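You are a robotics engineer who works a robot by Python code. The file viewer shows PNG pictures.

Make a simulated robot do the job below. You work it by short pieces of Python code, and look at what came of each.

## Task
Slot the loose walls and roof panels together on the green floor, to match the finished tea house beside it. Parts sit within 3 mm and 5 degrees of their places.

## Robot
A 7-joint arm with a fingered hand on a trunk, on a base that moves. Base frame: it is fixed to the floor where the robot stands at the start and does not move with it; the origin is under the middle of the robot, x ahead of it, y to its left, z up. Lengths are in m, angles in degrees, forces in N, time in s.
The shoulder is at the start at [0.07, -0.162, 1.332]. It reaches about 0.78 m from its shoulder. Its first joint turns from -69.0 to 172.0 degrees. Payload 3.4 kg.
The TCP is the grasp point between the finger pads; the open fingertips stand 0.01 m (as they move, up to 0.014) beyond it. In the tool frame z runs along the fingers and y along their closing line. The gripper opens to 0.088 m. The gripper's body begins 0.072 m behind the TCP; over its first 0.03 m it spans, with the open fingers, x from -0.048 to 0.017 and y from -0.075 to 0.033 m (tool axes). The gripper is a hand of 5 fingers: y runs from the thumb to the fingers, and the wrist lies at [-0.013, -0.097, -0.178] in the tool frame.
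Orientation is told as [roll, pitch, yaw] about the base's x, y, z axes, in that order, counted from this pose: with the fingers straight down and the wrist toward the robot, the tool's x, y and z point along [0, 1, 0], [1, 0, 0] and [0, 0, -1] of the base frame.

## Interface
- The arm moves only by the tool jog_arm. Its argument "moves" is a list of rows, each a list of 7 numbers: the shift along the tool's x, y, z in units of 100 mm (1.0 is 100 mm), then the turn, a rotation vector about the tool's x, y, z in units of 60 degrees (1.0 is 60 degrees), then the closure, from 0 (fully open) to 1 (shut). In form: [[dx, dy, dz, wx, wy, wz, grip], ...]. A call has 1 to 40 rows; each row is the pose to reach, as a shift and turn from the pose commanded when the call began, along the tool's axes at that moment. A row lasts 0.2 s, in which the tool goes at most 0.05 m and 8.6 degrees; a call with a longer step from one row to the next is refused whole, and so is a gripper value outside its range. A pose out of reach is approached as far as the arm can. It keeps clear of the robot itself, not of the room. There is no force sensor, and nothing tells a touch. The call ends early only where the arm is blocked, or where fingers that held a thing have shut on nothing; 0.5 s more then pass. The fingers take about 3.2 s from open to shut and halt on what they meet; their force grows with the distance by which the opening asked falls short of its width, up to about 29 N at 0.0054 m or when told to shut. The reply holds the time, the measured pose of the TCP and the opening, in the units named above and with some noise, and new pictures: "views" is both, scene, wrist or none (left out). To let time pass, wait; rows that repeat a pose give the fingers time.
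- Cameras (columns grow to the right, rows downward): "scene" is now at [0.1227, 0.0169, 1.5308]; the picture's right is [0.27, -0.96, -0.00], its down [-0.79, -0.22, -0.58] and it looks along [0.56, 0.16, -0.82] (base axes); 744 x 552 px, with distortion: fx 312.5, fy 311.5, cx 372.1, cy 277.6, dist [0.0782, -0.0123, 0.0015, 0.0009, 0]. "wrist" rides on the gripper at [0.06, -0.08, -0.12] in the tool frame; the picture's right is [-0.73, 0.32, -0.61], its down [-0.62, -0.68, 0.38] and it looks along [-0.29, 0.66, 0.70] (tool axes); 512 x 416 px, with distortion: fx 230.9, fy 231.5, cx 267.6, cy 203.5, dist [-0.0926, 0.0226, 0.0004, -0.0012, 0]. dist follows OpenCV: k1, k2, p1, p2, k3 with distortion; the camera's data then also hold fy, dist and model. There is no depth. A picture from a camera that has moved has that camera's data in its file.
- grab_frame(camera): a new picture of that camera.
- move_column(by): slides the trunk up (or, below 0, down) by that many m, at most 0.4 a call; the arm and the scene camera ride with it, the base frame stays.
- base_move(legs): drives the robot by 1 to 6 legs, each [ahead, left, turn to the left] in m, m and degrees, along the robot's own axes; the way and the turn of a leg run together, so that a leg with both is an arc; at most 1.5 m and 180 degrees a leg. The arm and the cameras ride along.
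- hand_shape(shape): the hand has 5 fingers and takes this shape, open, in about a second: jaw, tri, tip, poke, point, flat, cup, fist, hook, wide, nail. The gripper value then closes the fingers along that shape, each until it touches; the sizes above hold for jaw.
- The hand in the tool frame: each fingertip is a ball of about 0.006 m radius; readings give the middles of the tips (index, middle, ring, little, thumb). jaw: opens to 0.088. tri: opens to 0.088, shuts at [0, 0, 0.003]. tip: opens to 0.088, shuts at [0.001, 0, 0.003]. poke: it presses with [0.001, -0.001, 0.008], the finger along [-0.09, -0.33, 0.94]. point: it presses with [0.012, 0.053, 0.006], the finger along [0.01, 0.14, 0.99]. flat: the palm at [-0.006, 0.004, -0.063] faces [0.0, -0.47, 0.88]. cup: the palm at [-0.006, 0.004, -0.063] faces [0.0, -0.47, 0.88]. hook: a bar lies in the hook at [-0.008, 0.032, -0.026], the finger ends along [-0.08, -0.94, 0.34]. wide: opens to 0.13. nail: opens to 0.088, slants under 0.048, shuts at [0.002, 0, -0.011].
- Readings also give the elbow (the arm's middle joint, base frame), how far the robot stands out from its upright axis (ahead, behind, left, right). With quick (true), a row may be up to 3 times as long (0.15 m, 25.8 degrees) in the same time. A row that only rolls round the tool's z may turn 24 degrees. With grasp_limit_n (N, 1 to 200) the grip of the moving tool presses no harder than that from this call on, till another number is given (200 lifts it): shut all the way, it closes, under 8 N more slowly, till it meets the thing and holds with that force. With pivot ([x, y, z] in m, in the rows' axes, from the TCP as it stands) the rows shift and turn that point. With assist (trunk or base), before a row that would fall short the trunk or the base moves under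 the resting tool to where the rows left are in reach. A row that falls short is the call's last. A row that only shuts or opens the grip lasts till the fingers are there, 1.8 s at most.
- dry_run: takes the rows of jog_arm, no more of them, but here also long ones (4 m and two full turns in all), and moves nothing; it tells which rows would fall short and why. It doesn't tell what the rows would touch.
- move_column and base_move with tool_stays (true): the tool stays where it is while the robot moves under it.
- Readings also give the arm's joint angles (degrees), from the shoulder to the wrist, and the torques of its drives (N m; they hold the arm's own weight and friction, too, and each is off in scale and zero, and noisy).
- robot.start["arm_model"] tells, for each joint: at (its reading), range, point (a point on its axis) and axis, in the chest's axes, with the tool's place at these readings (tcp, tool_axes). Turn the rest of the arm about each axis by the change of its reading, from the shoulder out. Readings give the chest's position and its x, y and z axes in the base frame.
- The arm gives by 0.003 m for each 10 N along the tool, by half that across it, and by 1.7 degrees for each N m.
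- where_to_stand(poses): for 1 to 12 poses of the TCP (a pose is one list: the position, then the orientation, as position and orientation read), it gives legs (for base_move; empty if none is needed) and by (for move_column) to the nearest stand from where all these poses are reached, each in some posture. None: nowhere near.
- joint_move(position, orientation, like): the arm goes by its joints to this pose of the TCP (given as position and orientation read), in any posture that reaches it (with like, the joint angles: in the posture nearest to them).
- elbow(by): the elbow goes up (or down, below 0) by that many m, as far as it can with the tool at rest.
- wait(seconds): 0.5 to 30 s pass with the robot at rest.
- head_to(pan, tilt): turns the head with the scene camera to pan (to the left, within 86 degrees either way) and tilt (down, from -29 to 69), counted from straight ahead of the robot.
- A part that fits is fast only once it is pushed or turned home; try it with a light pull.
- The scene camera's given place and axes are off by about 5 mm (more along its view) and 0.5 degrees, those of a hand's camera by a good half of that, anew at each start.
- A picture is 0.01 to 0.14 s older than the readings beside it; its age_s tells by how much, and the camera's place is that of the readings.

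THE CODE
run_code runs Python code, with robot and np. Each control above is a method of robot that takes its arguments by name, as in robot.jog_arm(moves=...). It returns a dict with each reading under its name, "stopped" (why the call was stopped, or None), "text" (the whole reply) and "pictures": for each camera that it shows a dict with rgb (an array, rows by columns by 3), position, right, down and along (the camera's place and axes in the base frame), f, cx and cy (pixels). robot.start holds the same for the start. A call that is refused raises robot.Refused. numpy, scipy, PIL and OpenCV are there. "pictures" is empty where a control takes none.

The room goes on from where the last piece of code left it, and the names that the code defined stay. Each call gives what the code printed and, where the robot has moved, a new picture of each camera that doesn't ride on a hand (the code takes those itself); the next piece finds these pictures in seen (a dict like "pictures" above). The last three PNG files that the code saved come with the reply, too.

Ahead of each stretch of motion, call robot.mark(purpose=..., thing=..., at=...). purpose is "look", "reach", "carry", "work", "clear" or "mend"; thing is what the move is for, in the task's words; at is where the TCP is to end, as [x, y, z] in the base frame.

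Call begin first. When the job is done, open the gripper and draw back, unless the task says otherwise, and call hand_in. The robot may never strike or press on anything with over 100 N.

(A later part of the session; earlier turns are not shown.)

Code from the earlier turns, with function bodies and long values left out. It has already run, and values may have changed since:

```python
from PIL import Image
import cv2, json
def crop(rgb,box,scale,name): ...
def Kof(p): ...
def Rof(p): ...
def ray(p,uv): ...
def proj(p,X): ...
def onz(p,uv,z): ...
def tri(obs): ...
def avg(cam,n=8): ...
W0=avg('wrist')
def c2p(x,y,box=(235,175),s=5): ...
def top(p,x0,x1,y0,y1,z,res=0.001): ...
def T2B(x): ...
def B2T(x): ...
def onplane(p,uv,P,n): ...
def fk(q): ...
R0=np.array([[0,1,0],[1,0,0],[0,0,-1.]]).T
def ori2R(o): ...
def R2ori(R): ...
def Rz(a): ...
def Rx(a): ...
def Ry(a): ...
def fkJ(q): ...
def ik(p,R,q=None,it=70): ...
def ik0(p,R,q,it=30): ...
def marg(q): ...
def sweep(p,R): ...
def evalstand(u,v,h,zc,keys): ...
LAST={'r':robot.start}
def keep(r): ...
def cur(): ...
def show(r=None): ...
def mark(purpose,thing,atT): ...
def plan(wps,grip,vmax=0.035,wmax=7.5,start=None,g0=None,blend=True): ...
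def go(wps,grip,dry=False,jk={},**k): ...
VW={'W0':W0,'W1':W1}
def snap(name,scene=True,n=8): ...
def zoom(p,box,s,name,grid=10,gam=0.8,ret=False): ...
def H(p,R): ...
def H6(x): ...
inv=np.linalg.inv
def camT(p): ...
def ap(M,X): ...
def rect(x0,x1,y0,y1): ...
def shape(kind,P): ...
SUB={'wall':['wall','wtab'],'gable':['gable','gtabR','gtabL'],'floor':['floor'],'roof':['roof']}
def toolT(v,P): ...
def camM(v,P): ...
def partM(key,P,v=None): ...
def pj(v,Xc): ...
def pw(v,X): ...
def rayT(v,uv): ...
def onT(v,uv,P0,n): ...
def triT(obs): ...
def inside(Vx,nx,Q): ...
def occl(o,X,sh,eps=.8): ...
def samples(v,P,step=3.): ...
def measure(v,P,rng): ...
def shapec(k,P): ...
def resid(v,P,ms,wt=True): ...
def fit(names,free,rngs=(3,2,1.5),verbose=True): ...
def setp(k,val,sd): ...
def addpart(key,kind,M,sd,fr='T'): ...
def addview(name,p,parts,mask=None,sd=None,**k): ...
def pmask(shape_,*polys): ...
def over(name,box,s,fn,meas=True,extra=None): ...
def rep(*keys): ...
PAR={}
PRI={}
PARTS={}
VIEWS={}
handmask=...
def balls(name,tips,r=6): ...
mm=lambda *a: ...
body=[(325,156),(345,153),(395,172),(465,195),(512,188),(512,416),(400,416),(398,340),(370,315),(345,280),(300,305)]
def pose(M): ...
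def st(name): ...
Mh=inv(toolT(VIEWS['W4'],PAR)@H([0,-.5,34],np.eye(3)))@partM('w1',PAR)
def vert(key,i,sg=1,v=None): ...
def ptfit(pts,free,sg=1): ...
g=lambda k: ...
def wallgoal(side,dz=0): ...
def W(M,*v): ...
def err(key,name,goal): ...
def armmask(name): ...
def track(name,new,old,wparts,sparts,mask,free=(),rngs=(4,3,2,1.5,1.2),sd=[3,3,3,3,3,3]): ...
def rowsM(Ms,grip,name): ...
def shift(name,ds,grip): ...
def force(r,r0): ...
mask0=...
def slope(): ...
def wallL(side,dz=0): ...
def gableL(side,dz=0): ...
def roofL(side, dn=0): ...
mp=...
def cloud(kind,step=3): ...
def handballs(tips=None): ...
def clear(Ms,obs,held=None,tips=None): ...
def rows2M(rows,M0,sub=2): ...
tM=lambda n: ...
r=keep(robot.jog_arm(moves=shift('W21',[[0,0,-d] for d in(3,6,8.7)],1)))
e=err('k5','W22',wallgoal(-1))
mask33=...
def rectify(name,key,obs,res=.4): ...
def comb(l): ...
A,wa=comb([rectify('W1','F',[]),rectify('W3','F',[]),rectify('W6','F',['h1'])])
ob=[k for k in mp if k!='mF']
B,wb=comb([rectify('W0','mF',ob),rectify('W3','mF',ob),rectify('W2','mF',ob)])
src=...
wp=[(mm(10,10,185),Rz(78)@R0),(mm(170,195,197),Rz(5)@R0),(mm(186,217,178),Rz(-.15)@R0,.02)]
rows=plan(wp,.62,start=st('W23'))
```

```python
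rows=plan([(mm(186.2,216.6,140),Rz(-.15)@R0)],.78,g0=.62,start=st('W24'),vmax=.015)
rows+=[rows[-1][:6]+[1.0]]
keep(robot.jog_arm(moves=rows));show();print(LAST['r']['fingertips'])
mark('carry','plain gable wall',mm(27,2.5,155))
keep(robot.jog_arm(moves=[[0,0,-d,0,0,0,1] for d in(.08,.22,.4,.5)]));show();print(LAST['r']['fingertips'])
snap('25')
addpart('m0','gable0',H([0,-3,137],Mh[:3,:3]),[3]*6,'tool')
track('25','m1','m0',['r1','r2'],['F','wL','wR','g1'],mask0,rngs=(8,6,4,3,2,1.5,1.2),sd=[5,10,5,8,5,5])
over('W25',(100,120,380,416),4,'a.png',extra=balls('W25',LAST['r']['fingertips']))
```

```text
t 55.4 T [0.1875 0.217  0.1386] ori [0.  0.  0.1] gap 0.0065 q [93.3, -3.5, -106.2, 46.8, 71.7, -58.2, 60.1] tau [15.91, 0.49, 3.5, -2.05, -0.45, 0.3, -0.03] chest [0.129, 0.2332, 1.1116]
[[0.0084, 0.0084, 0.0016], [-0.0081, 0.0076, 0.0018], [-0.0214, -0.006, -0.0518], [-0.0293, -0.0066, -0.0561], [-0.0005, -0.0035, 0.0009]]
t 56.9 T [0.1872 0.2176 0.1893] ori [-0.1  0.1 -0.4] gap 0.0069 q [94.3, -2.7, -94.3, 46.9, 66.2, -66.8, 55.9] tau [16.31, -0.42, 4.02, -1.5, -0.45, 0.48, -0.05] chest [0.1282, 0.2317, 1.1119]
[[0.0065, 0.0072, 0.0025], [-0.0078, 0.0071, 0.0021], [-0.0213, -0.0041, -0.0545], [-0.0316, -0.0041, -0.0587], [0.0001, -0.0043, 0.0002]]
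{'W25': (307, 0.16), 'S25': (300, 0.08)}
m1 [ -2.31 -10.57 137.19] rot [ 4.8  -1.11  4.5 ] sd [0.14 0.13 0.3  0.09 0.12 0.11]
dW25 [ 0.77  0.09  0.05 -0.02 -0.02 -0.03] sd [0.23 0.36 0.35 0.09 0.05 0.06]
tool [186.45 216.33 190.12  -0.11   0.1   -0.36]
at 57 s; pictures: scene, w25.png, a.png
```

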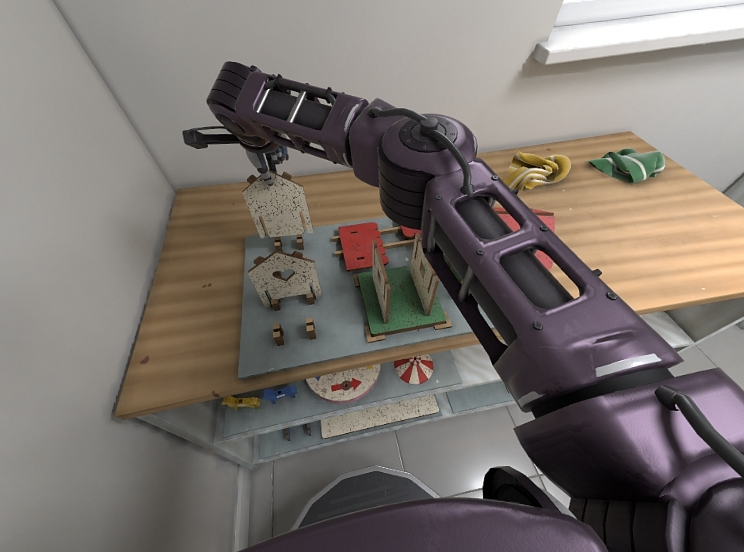

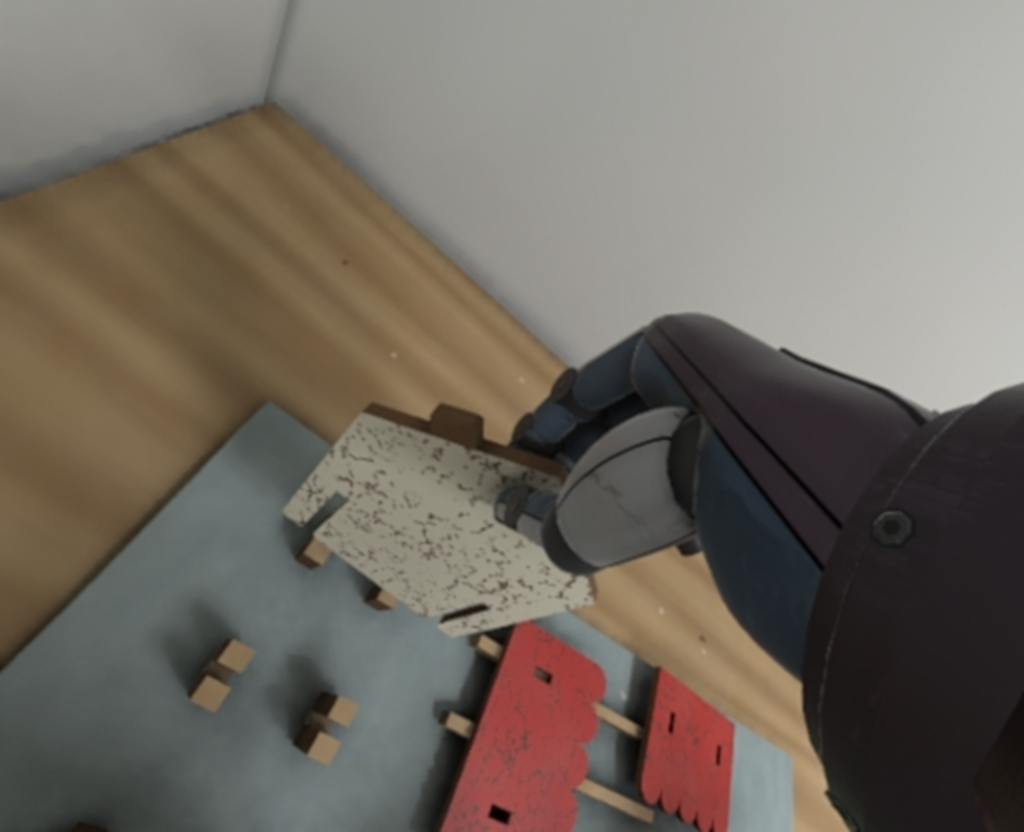

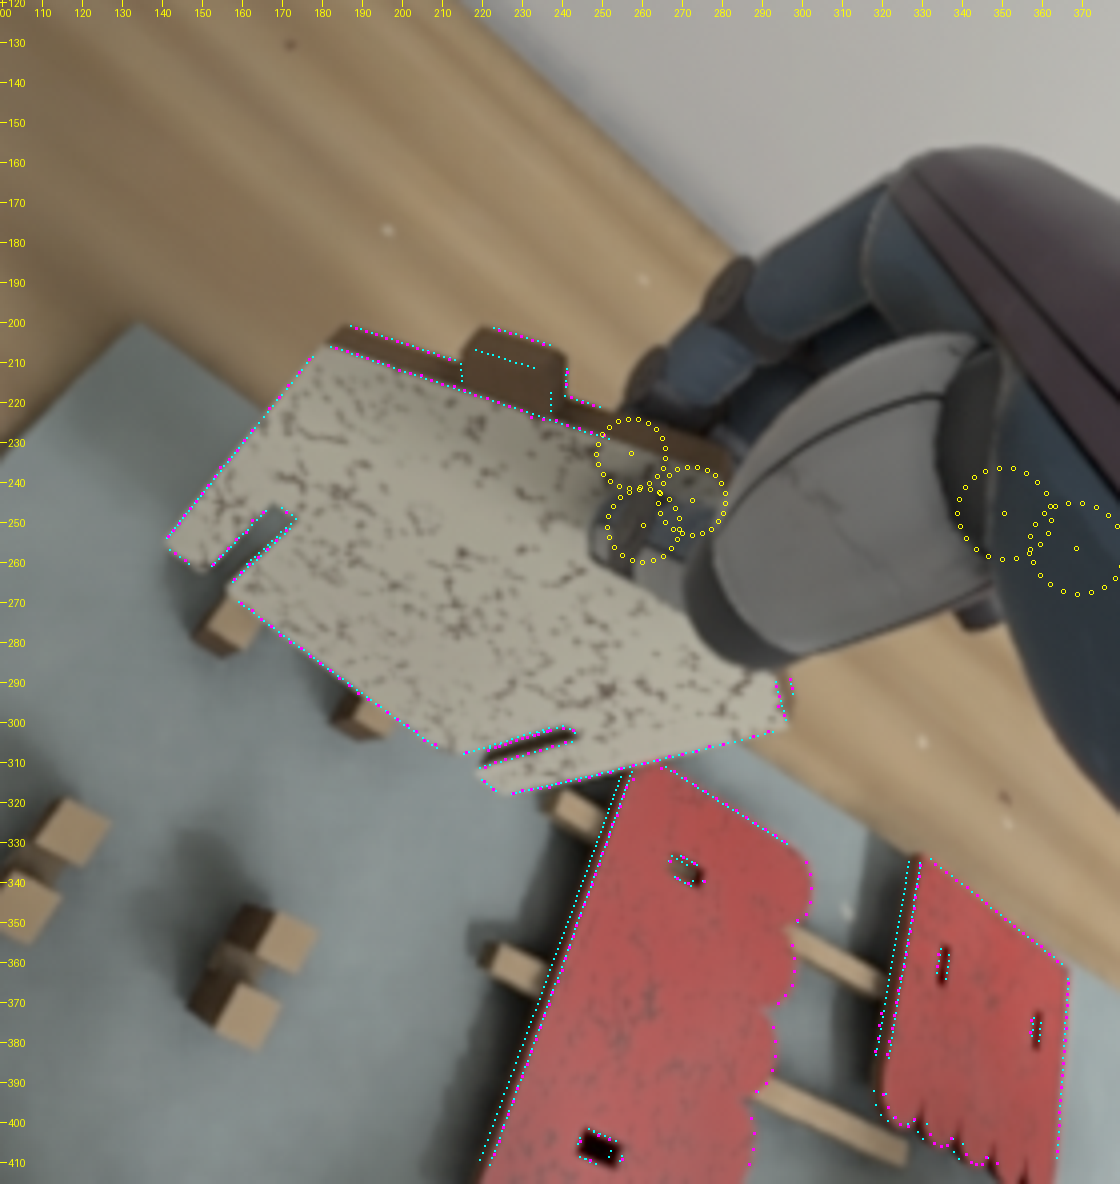

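```python
def gablegoal(side,dz=0): return partM('F',PAR)@H([-.35,0,0],np.eye(3))@gableL(side,dz)
Tg=gablegoal(1,125)@inv(partM('m1',PAR));print(pose(Tg))
wp=[W(H([70,30,18],np.eye(3))@Tg),W(H([8,2,14],np.eye(3))@Tg,.025),W(Tg,.012)]
rows=plan(wp,1,start=st('W25'));clear(rows2M(rows,tM('W25')),['g1','wL','wR','r1','mra','mrb','F'],'m1');d=robot.dry_run(moves=rows)['text'];print(d)
if d.startswith('every'):
    keep(robot.jog_arm(moves=rows));show()
    snap('26')
    track('26','m2','m1',['F','wL','wR','r1','r2','g1']+list(mp),['F','wL','wR','g1'],mask0)
    print('err',err('m2','W26',gablegoal(1)))
    over('W26',(40,120,380,416),4,'a.png');over('S26',(330,170,480,350),6,'b.png')
```

```text
[ 26.19   2.26 279.68   1.03  -4.81   4.23]
{'wL': (10, 'held', 24), 'wR': (11, 'held', 24)}
every row is in reach
fingertips at the last pose, as now bent (base frame): [[0.659, 0.214, 1.044], [0.662, 0.201, 1.043], [0.651, 0.183, 1.099], [0.653, 0.173, 1.103], [0.649, 0.205, 1.044]]
t 59.7 T [0.027  0.0015 0.2795] ori [ 0.9 -5.   4. ] gap 0.0054 q [118.0, 52.4, -103.3, 119.1, 71.3, -70.0, 67.4] tau [9.57, -2.02, 5.39, -2.22, -0.71, 0.41, -0.05] chest [0.1279, 0.2306, 1.1125]
{'W26': (814, 0.13), 'S26': (401, 0.09)}
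m2 [ -1.72 -15.43 136.86] rot [ 2.07  0.93 -7.05] sd [0.15 0.13 0.42 0.08 0.13 0.13]
dW26 [ 0.73  0.54  0.14 -0.14 -0.09 -0.08] sd [0.11 0.12 0.13 0.04 0.03 0.02]
tool [ 25.68   1.52 279.59   0.85  -4.96   4.15]
err [ -5.05  -0.89 124.83   0.01   1.81   7.04]
at 60 s; pictures: scene, w26.png, a.png, b.png
```

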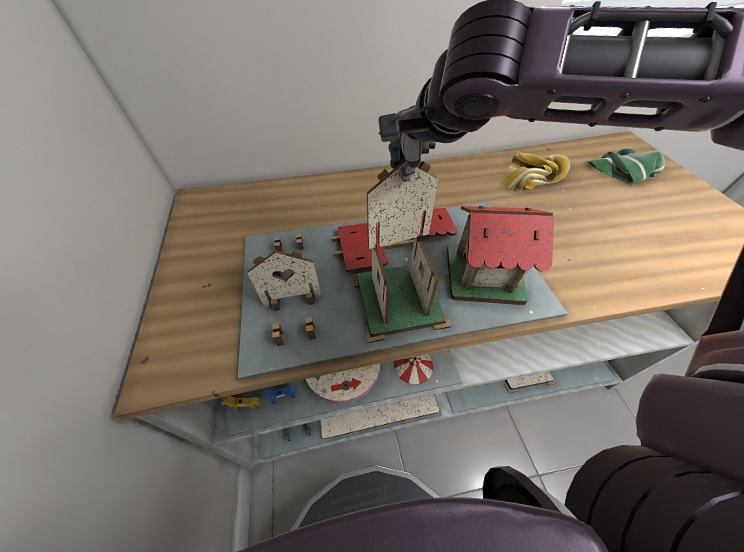

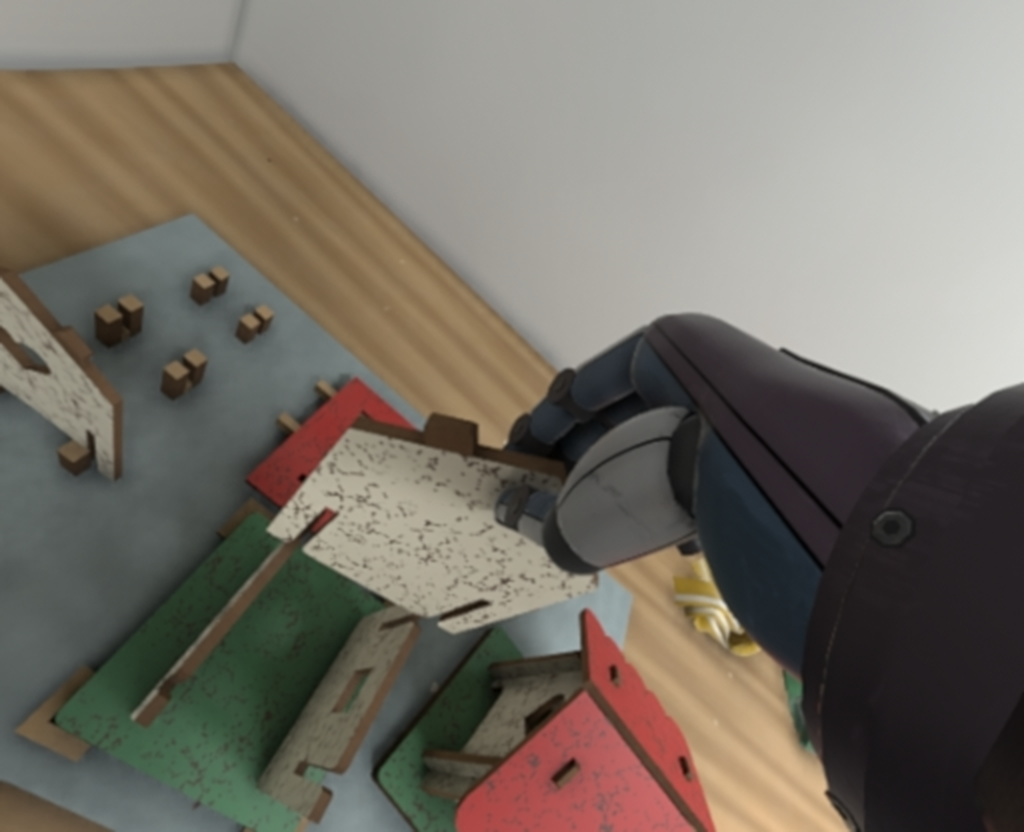

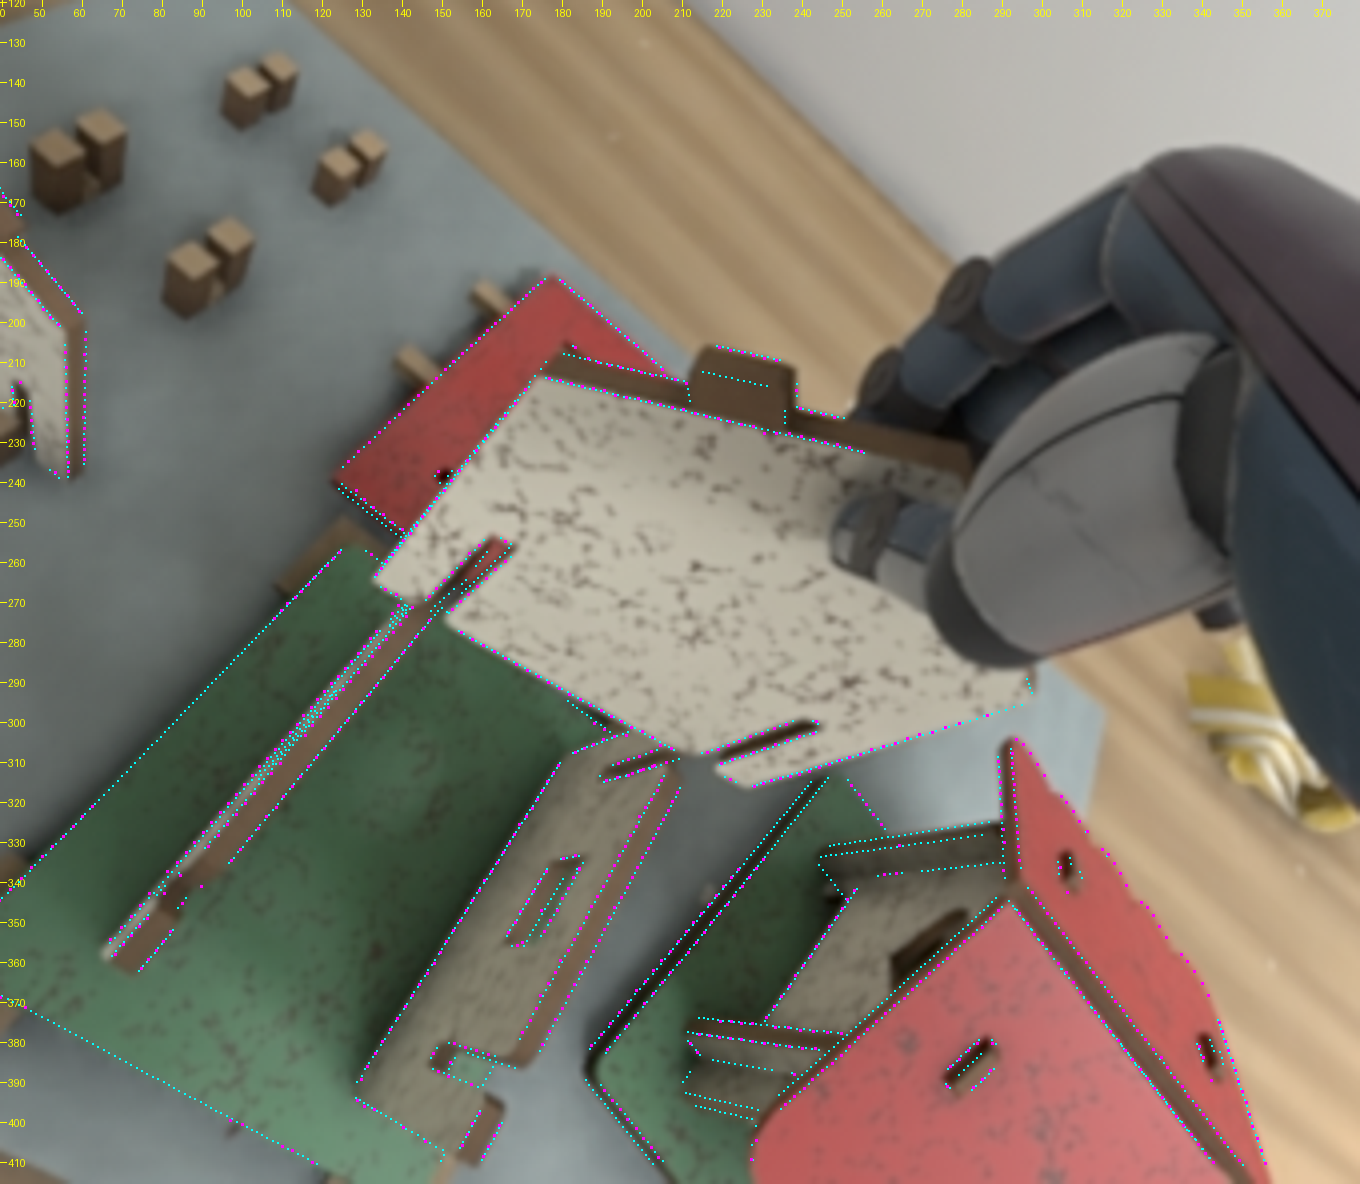

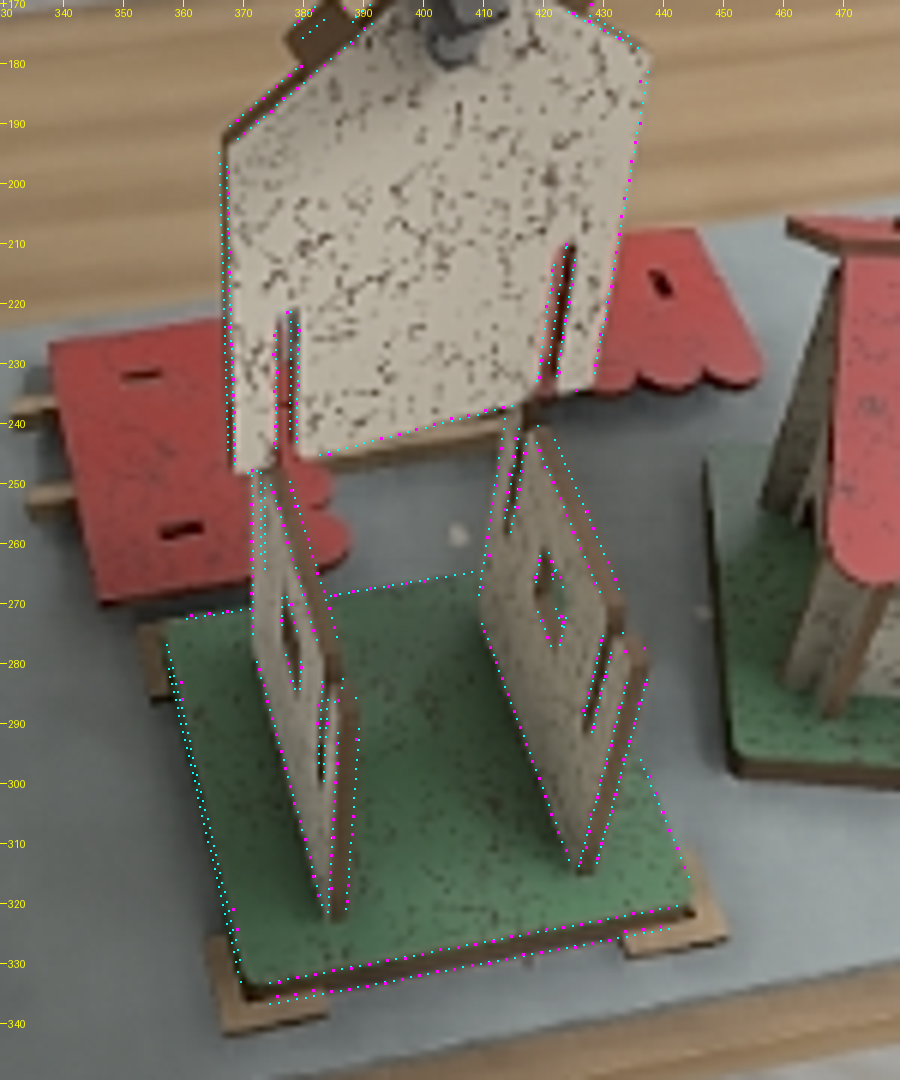

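```python
print(LAST['r']['fingertips'])
Tg=gablegoal(1,119)@inv(partM('m2',PAR));print(pose(Tg))
go([W(Tg)],1,start=st('W26'),wmax=3.5);print(LAST['r']['fingertips'])
snap('27')
WP=['F','wL','wR','r1','r2','g1']+list(mp);SP=['F','wL','wR','g1']
track('27','m3','m2',WP,SP,mask0)
print('err',err('m3','W27',gablegoal(1)))
```

```text
[[0.0068, 0.0064, 0.0026], [-0.0071, 0.0079, 0.0029], [-0.0213, -0.0041, -0.0545], [-0.0316, -0.0041, -0.0587], [0.0004, -0.0046, 0.0015]]
[ 26.35   2.29 273.8    0.82  -6.76  -2.89]
t 61.0 T [0.0259 0.0027 0.2726] ori [ 1.1 -6.9 -2.6] gap 0.0054 q [122.7, 49.8, -110.8, 121.4, 67.1, -70.3, 79.6] tau [10.58, -3.44, 5.31, -2.87, -0.59, 0.25, -0.07] chest [0.1278, 0.2306, 1.1122]
[[0.0068, 0.0064, 0.0026], [-0.0071, 0.0079, 0.0029], [-0.0213, -0.0041, -0.0545], [-0.0316, -0.0041, -0.0587], [0.0004, -0.0046, 0.0015]]
{'W27': (870, 0.13), 'S27': (388, 0.08)}
m3 [ -1.94 -15.59 136.79] rot [ 0.04 -0.16  0.42] sd [0.14 0.13 0.4  0.08 0.12 0.13]
dW27 [ 0.08 -0.31  1.75 -0.03 -0.02  0.01] sd [0.1  0.13 0.12 0.04 0.03 0.02]
tool [ 26.34   2.3  273.27   1.09  -6.91  -2.62]
err [  0.19   0.44 118.52   0.15  -0.11  -0.14]
at 61 s; pictures: scene, w27.png
```

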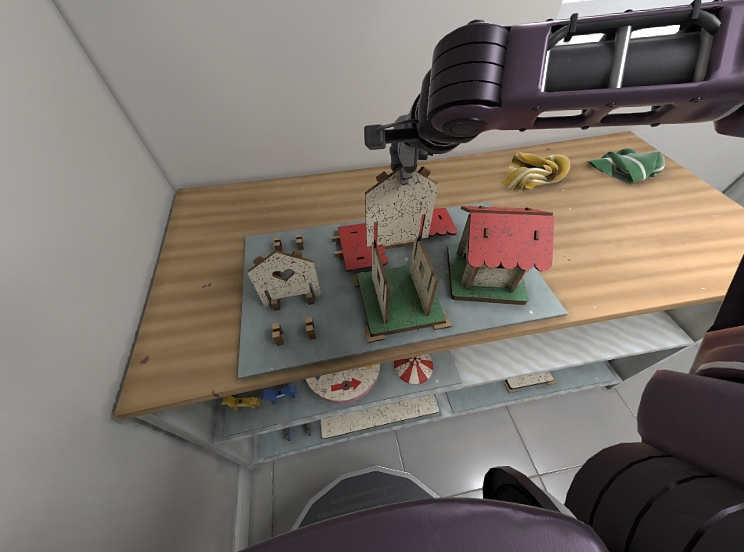

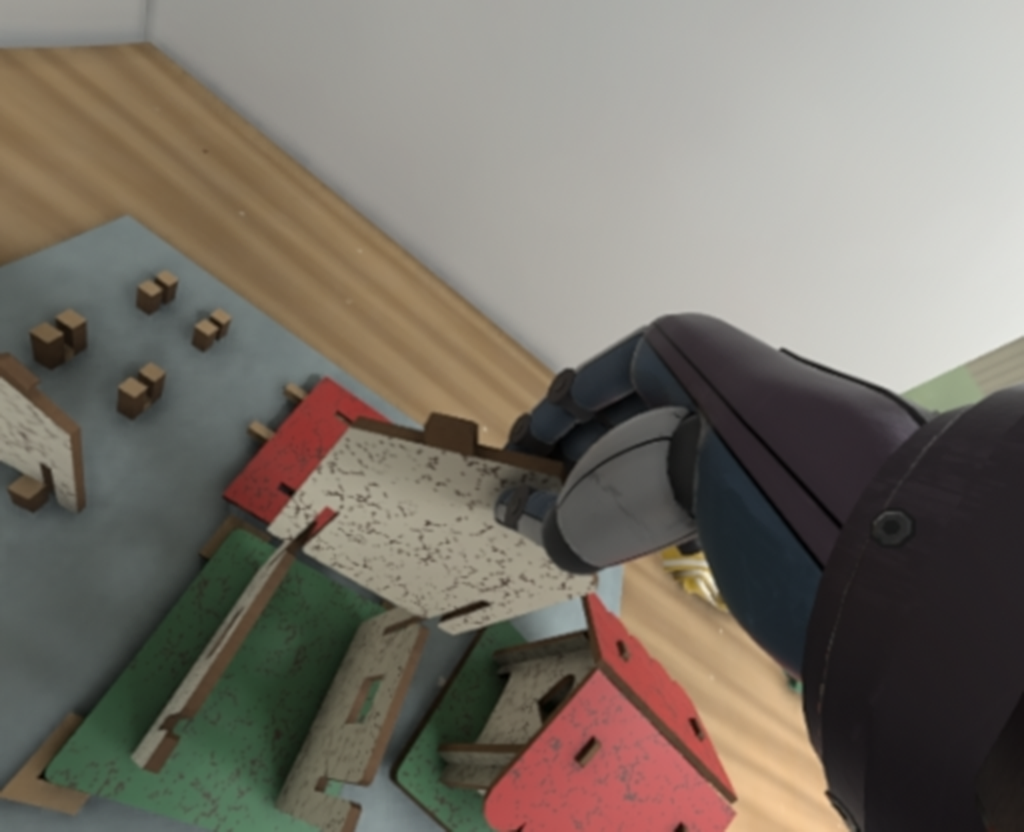

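```python
mark('work','plain gable wall',mm(26.3,2.3,155))
r=keep(robot.jog_arm(moves=shift('W27',[[-.1,-.35,-d] for d in(2,4.5,7,11,15.5)],1)));show();print(force(r,VW['W27']['rd']),r['fingertips'])
snap('28')
def newwalls(n):
    addpart('wL'+n,'wall',partM('wL',PAR),[.5,.3,.3,3,.5,.7]);addpart('wR'+n,'wall',partM('wR',PAR),[.5,.3,.3,3,.5,.7])
    f=lambda L:[k+n if k in('wL','wR') else k for k in L];return f(WP),f(SP),['wL'+n,'wR'+n]
a,b,fr=newwalls('28');track('28','m4','m3',a,b,mask0,free=fr)
print('err',err('m4','W28',gablegoal(1)))
over('W28',(100,220,280,360),7,'a.png',meas=False)
```

```text
t 62.4 T [0.0247 0.0016 0.2637] ori [ 1.4 -7.2 -2.6] gap 0.0057 q [121.1, 50.2, -111.1, 122.1, 64.7, -69.6, 80.7] tau [5.03, -3.19, 1.43, -0.97, 0.31, 0.05, -0.1] chest [0.1282, 0.2303, 1.1119]
[  1.6   0.8 -11.9] [[0.0078, 0.0082, 0.0019], [-0.0078, 0.006, 0.001], [-0.0213, -0.0041, -0.0545], [-0.0316, -0.0041, -0.0587], [0.0014, -0.0056, 0.0003]]
{'W28': (569, 0.1), 'S28': (241, 0.15)}
m4 [  7.03 -13.81 136.11] rot [-3.2   2.95  6.09] sd [0.42 0.41 0.68 0.26 0.29 0.38]
wL28 [-14.4   44.24  17.19] rot [-0.92  0.19 -0.12] sd [0.39 0.18 0.3  0.11 0.39 0.16]
wR28 [-14.87 -39.02  16.94] rot [-0.14 -0.12 -0.  ] sd [0.32 0.14 0.29 0.43 0.42 0.22]
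dW28 [ 0.31  0.06  0.71 -0.05  0.05  0.03] sd [0.21 0.13 0.13 0.04 0.05 0.02]
tool [ 26.06   1.77 263.7    1.25  -7.31  -2.56]
err [  2.94   9.13 110.05   3.83  -3.76  -5.8 ]
at 62 s; pictures: scene, w28.png, a.png
```

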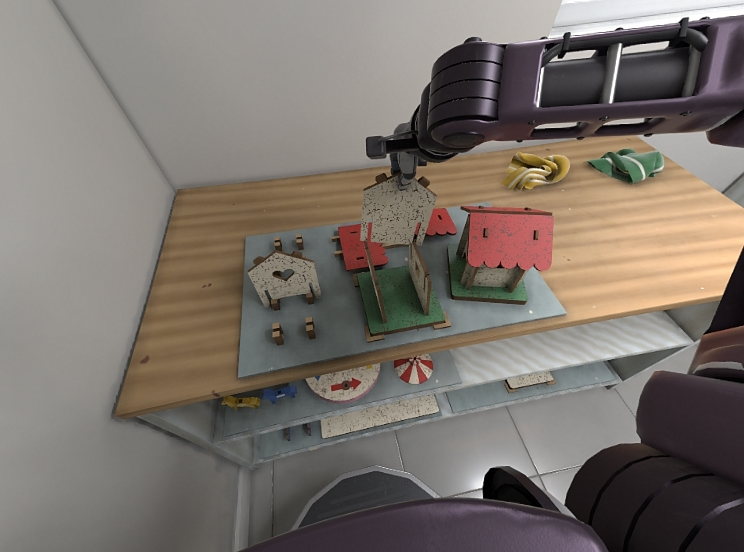

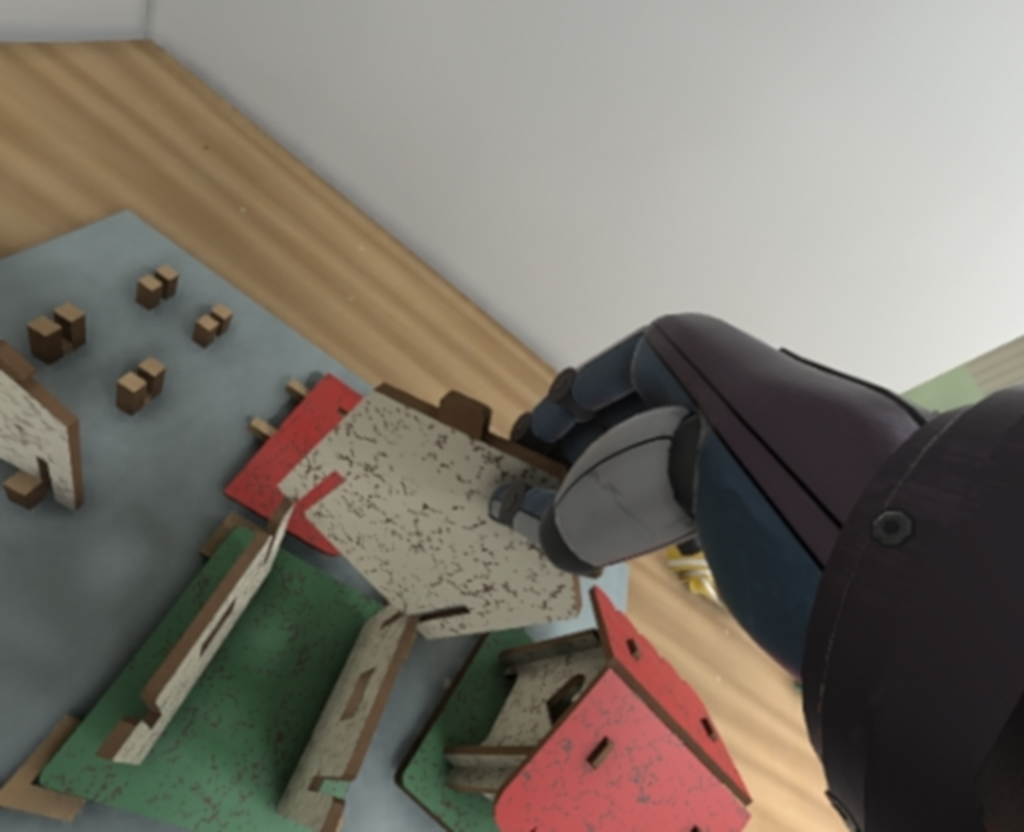

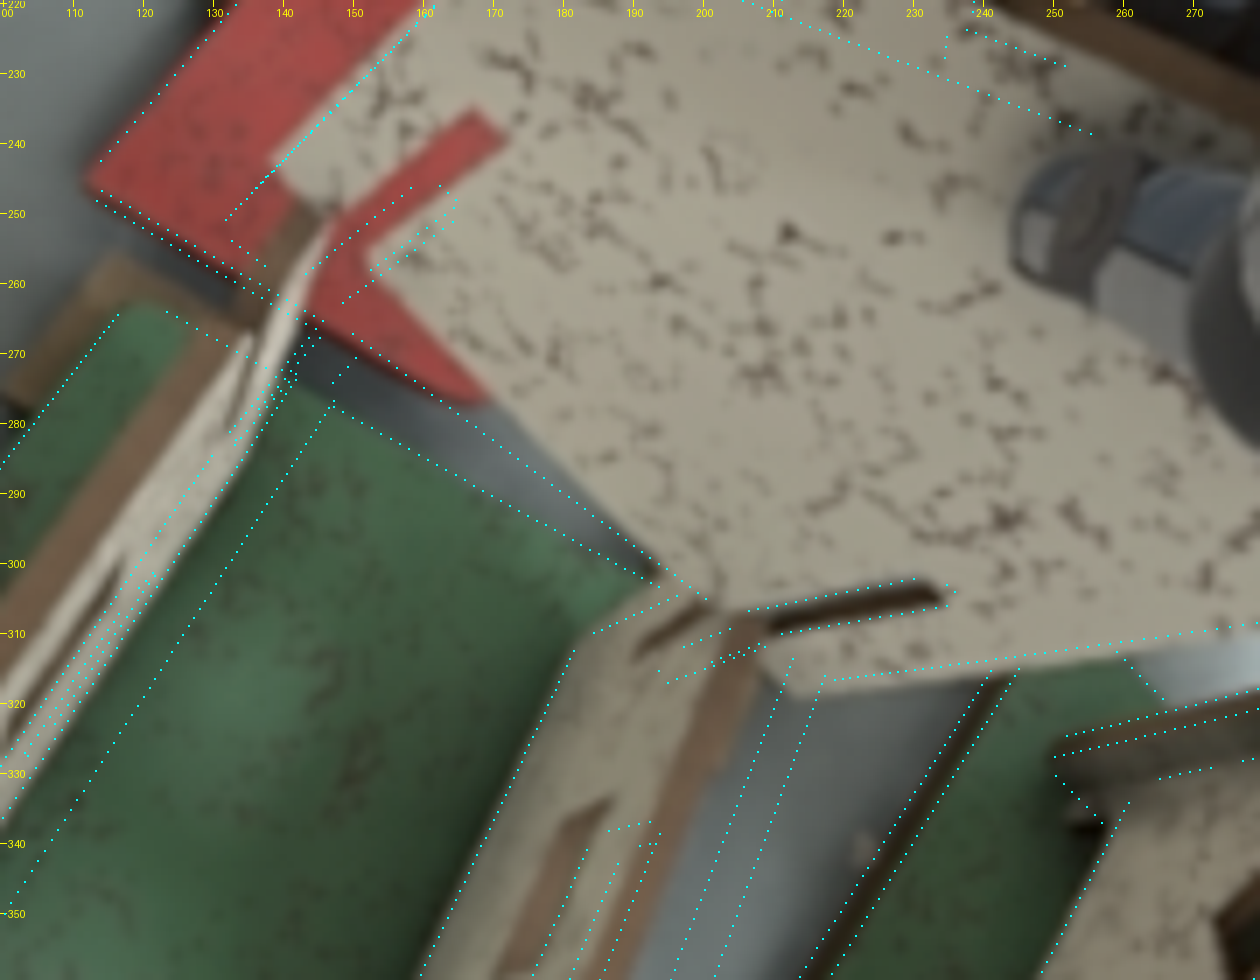

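```python
def search(key,names,grid,rng=2):
    best=[]
    for x in grid:
        PAR[key][:]=x
        n=0
        for nm in names:
            v=dict(VIEWS[nm]);v['parts']=[key];n+=sum(s['w'].sum() for s in measure(v,PAR,rng))
        best.append((n,tuple(x)))
    best.sort(reverse=True);PAR[key][:]=best[0][1];print(key,best[:2])
for k in('wL28','wR28'):
    PRI[k][1][:]=[1,1,1,10,1,2];search(k,['W28','S28'],[[0,0,0,a,0,0] for a in np.arange(-12,3,1.)])
PRI['m4'][1][:]=20
ptfit([('m4',0,'W28',(138,243)),('m4',13,'W28',(213,319.5)),('m4',16,'W28',(186,195)),('m4',14,'W28',(288,309)),('m4',3,'W28',(167,235)),('m4',4,'W28',(172,239.5))],['m4'])
fit(['W28','S28'],['m4','wL28','wR28','dW28','dS28'],rngs=(3,2,1.5,1.2));rep('m4','wL28','wR28');print(err('m4','W28',gablegoal(1)))
def feet(key,name):
    M=partM(key,PAR,VIEWS[name]);return ap(M,[[-g('ss')/2,0,0],[g('ss')/2,0,0]]).round(1)
def mouth(key,side): return ap(partM(key,PAR),[side*g('ws')/2,g('Hw'),0]).round(1)
print(feet('m4','W28'),mouth('wL28',1),mouth('wR28',1));print(feet('m3','W27'),mouth('wL',1),mouth('wR',1))
over('W28',(30,180,310,416),5,'a.png',meas=False);over('S28',(340,170,460,340),7,'b.png',meas=False);over('W27',(100,220,280,360),7,'c.png',meas=False)
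```

```text
wL28 [(np.float64(761.2291067439704), (0, 0, 0, np.float64(-8.0), 0, 0)), (np.float64(652.6046115023955), (0, 0, 0, np.float64(-9.0), 0, 0))]
wR28 [(np.float64(715.140544789502), (0, 0, 0, np.float64(-6.0), 0, 0)), (np.float64(632.7556508520354), (0, 0, 0, np.float64(-5.0), 0, 0))]
[0.4 0.1 0.3 0.1 0.3 0.8]
{'W28': (900, 0.11), 'S28': (372, 0.08)}
m4 [  8.4   -9.9  136.32] rot [-2.34  2.54 14.05] sd [0.12 0.11 0.23 0.08 0.11 0.1 ]
wL28 [-14.4   44.96  17.91] rot [-7.73  0.1   0.01] sd [0.47 0.13 0.81 0.07 0.35 0.08]
wR28 [-14.8  -39.03  17.17] rot [-5.86  0.12 -0.05] sd [0.39 0.22 0.69 0.08 0.31 0.13]
[  6.9   10.15 110.37   4.51  -2.76 -13.71]
[[ 44.   53.  130.9]
 [ 24.2 -27.8 124. ]] [ 27.4  60.2 131.7] [ 27.2 -27.6 131.3]
[[ 27.5  44.7 135.7]
 [ 27.2 -38.9 135.5]] [ 27.   44.1 132.1] [ 27.  -39.4 131.8]
at 62 s; pictures: a.png, b.png, c.png
```

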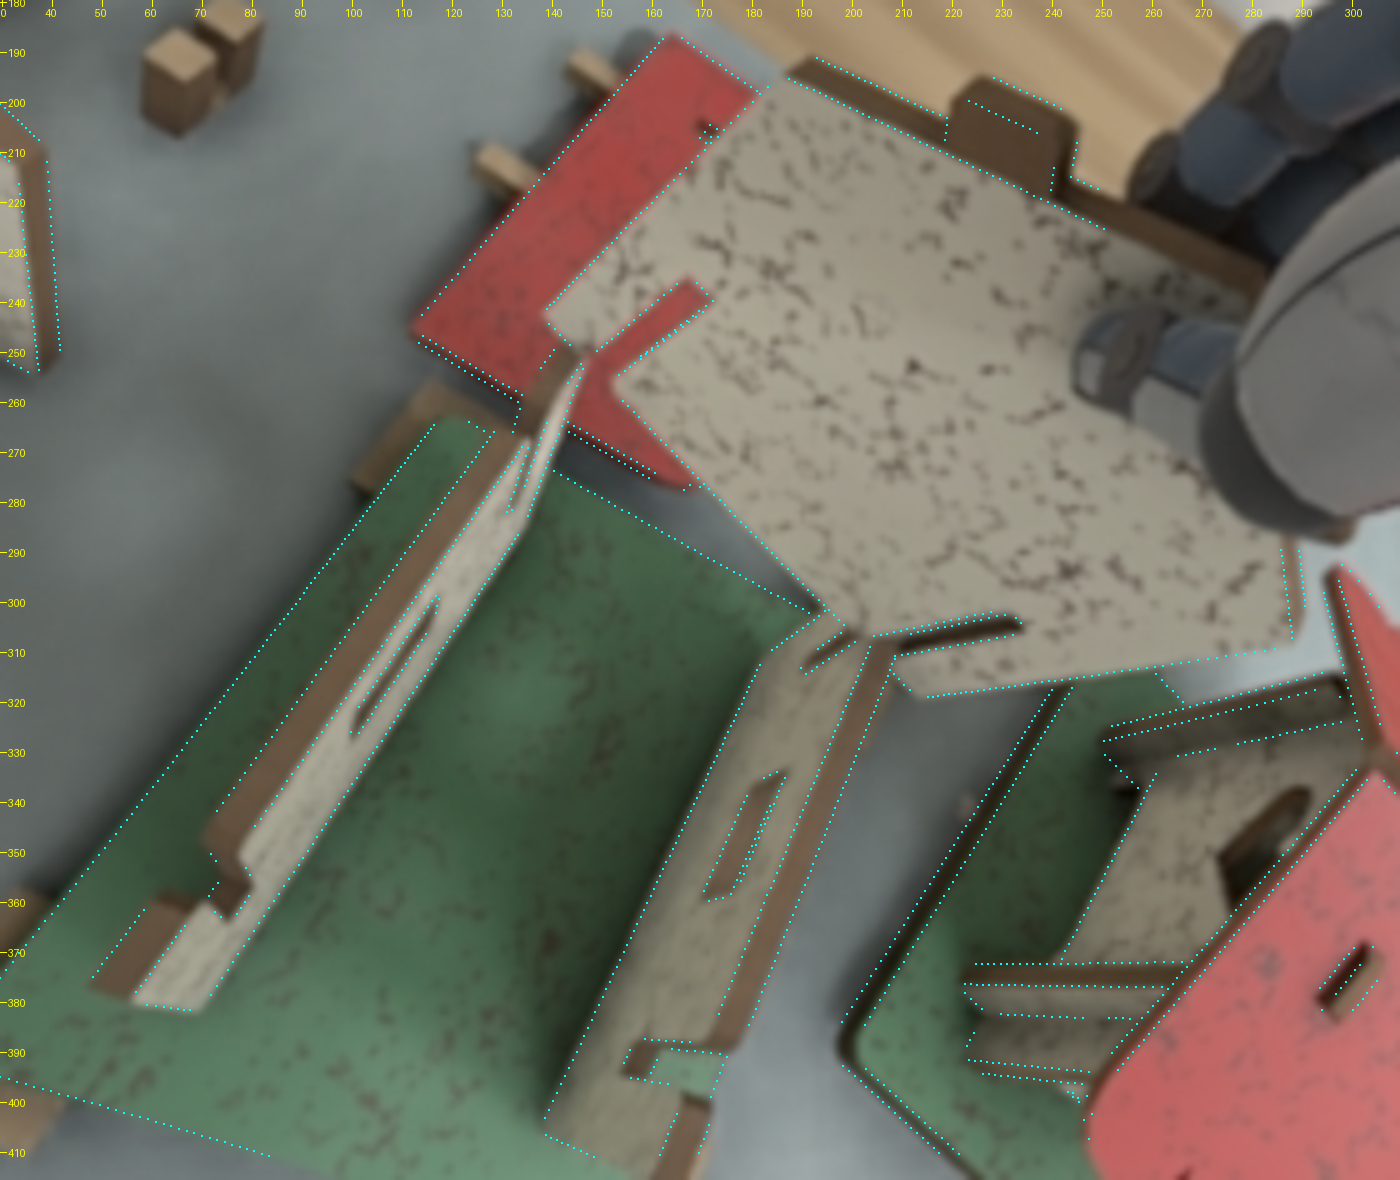

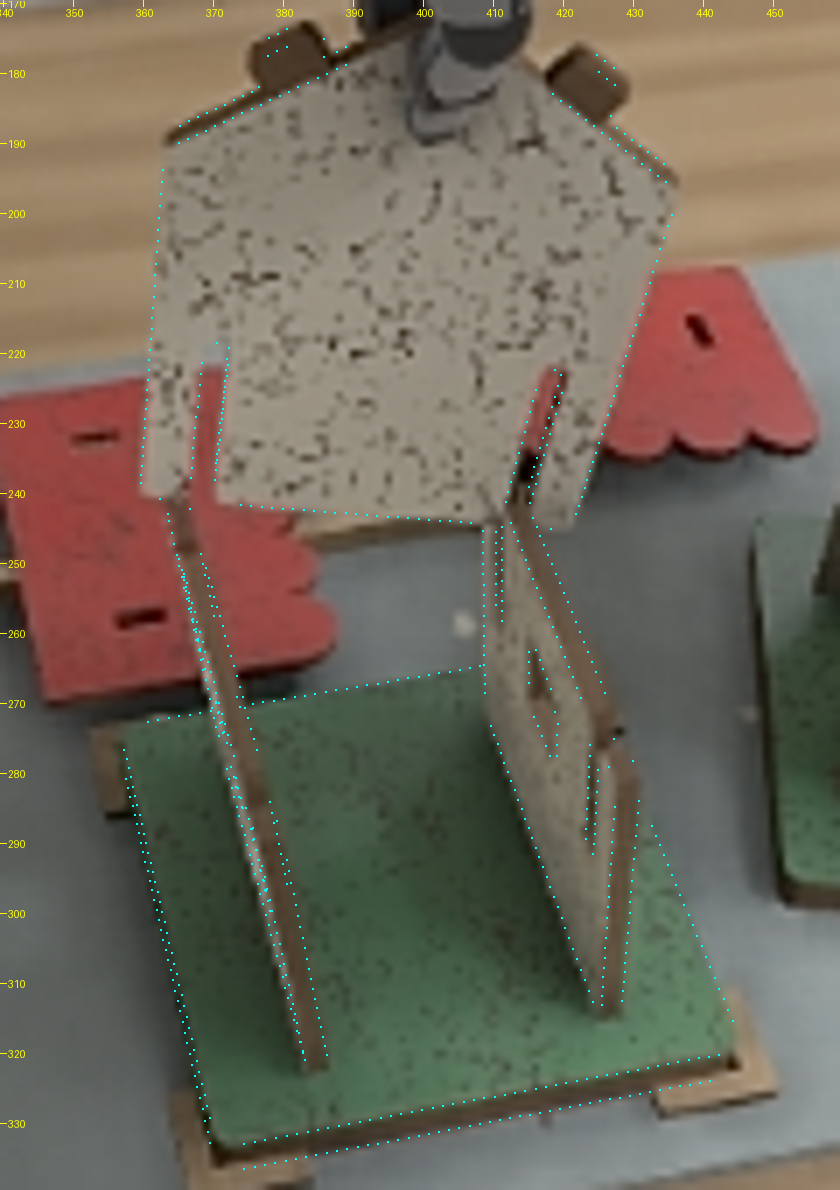

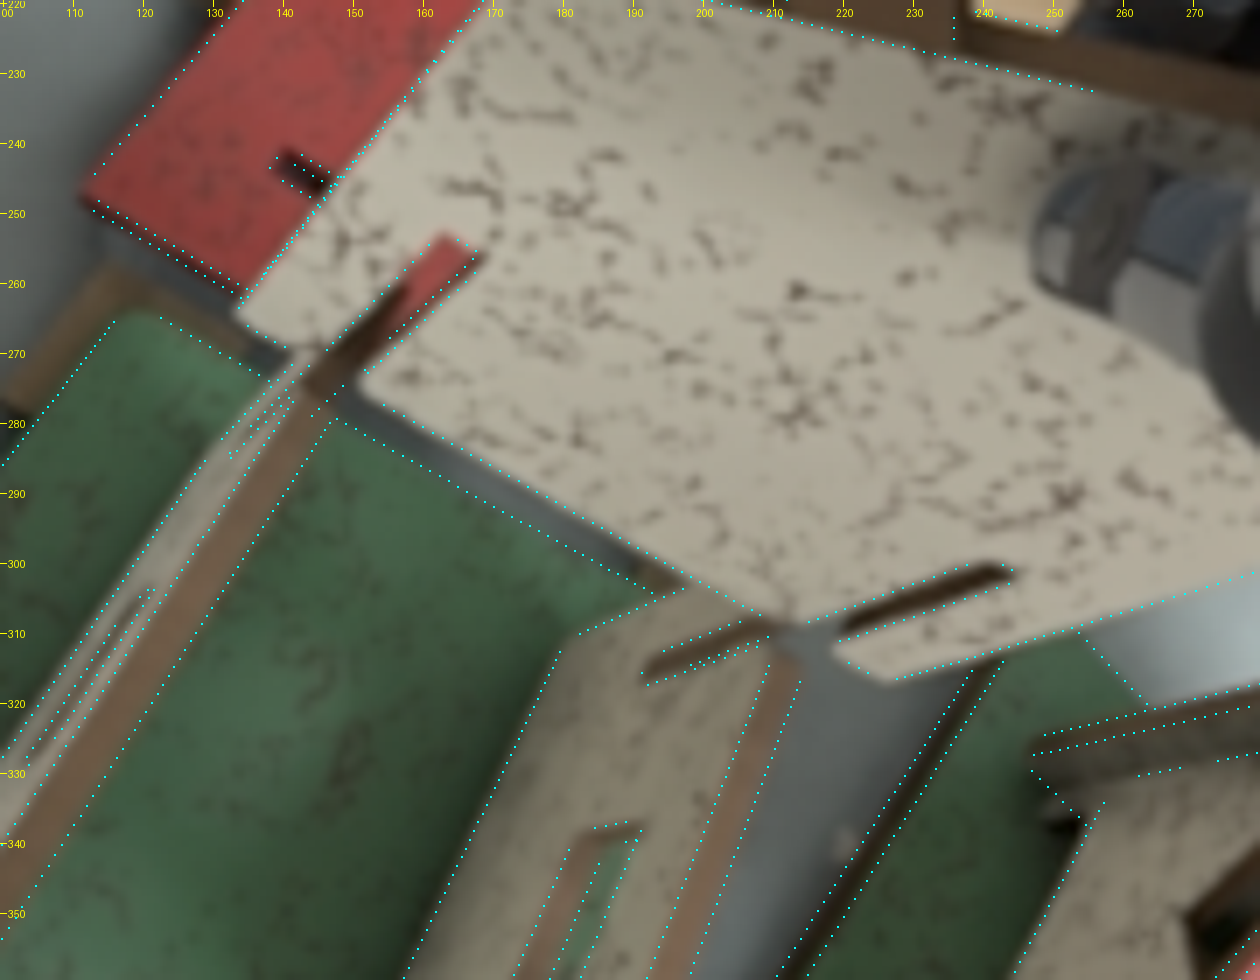

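```python
mark('mend','plain gable wall',mm(26,2,266))
r=keep(robot.jog_arm(moves=shift('W28',[[0,0,d] for d in(4,7,8.5)],1)));show();print(force(r,VW['W27']['rd']),r['fingertips'])
CUR={'wL':'wL28','wR':'wR28','held':'m4'}
def step(n,goal,rngs=(6,4,3,2,1.5,1.2),side=1,pic=True):
    snap(n)
    for k in('wL','wR'): addpart(k+n,'wall',partM(CUR[k],PAR),[.5,.5,.4,5,.5,.7]);CUR[k]=k+n
    f=lambda L:[CUR.get(k,k) for k in L]
    track(n,'H'+n,CUR['held'],f(WP),f(SP),mask0,free=['wL'+n,'wR'+n],rngs=rngs,sd=[8,8,3,6,6,8]);CUR['held']='H'+n
    status(n,goal,side,pic)
def status(n,goal,side=1,pic=True):
    print('gable err',err('H'+n,'W'+n,goal));print('wL',err('wL'+n,'W'+n,wallgoal(1)),'wR',err('wR'+n,'W'+n,wallgoal(-1)))
    print('feet',feet('H'+n,'W'+n).tolist(),'mouths',mouth('wL'+n,side),mouth('wR'+n,side))
    if pic: over('W'+n,(30,180,310,416),4,'a.png',meas=False);over('S'+n,(340,170,460,340),6,'b.png',meas=False)
step('29',gablegoal(1))
```

```text
t 63.4 T [0.0266 0.0005 0.2668] ori [ 1.2 -7.  -2.5] gap 0.0065 q [121.5, 50.2, -110.7, 121.8, 65.8, -70.1, 79.9] tau [9.86, -3.74, 5.2, -2.71, -0.76, 0.23, 0.01] chest [0.1285, 0.2306, 1.1126]
[ 1.3  0.2 -1. ] [[0.0035, 0.0091, 0.0024], [-0.0078, 0.006, 0.001], [-0.0213, -0.0041, -0.0545], [-0.0316, -0.0041, -0.0587], [0.0014, -0.0056, 0.0003]]
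{'W29': (868, 0.13), 'S29': (388, 0.09)}
H29 [ -3.59 -10.94 136.74] rot [ 0.39 -5.24  4.24] sd [0.13 0.11 0.22 0.08 0.11 0.1 ]
wL29 [-14.37  44.83  17.92] rot [ 1.52 -0.11  0.04] sd [0.36 0.12 0.39 0.07 0.28 0.09]
wR29 [-14.87 -38.99  17.2 ] rot [ 6.05 -0.07 -0.05] sd [0.27 0.15 0.33 0.09 0.21 0.13]
dW29 [-0.05 -0.33  0.28  0.01 -0.03  0.02] sd [0.19 0.13 0.13 0.04 0.04 0.02]
tool [ 26.88   1.06 266.19   1.15  -6.84  -2.56]
gable err [  5.11  -2.47 112.02  -0.5   -2.37 -18.5 ]
wL [-0.07  0.53  0.87 -6.17 -0.16  0.03] wR [-0.39  0.22  0.13  0.3  -0.02 -0.08]
feet [[45.6, 39.6, 129.0], [18.9, -39.6, 129.2]] mouths [ 27.2  57.1 132.1] [ 27.  -39.7 132. ]
at 64 s; pictures: scene, w29.png, a.png, b.png
```

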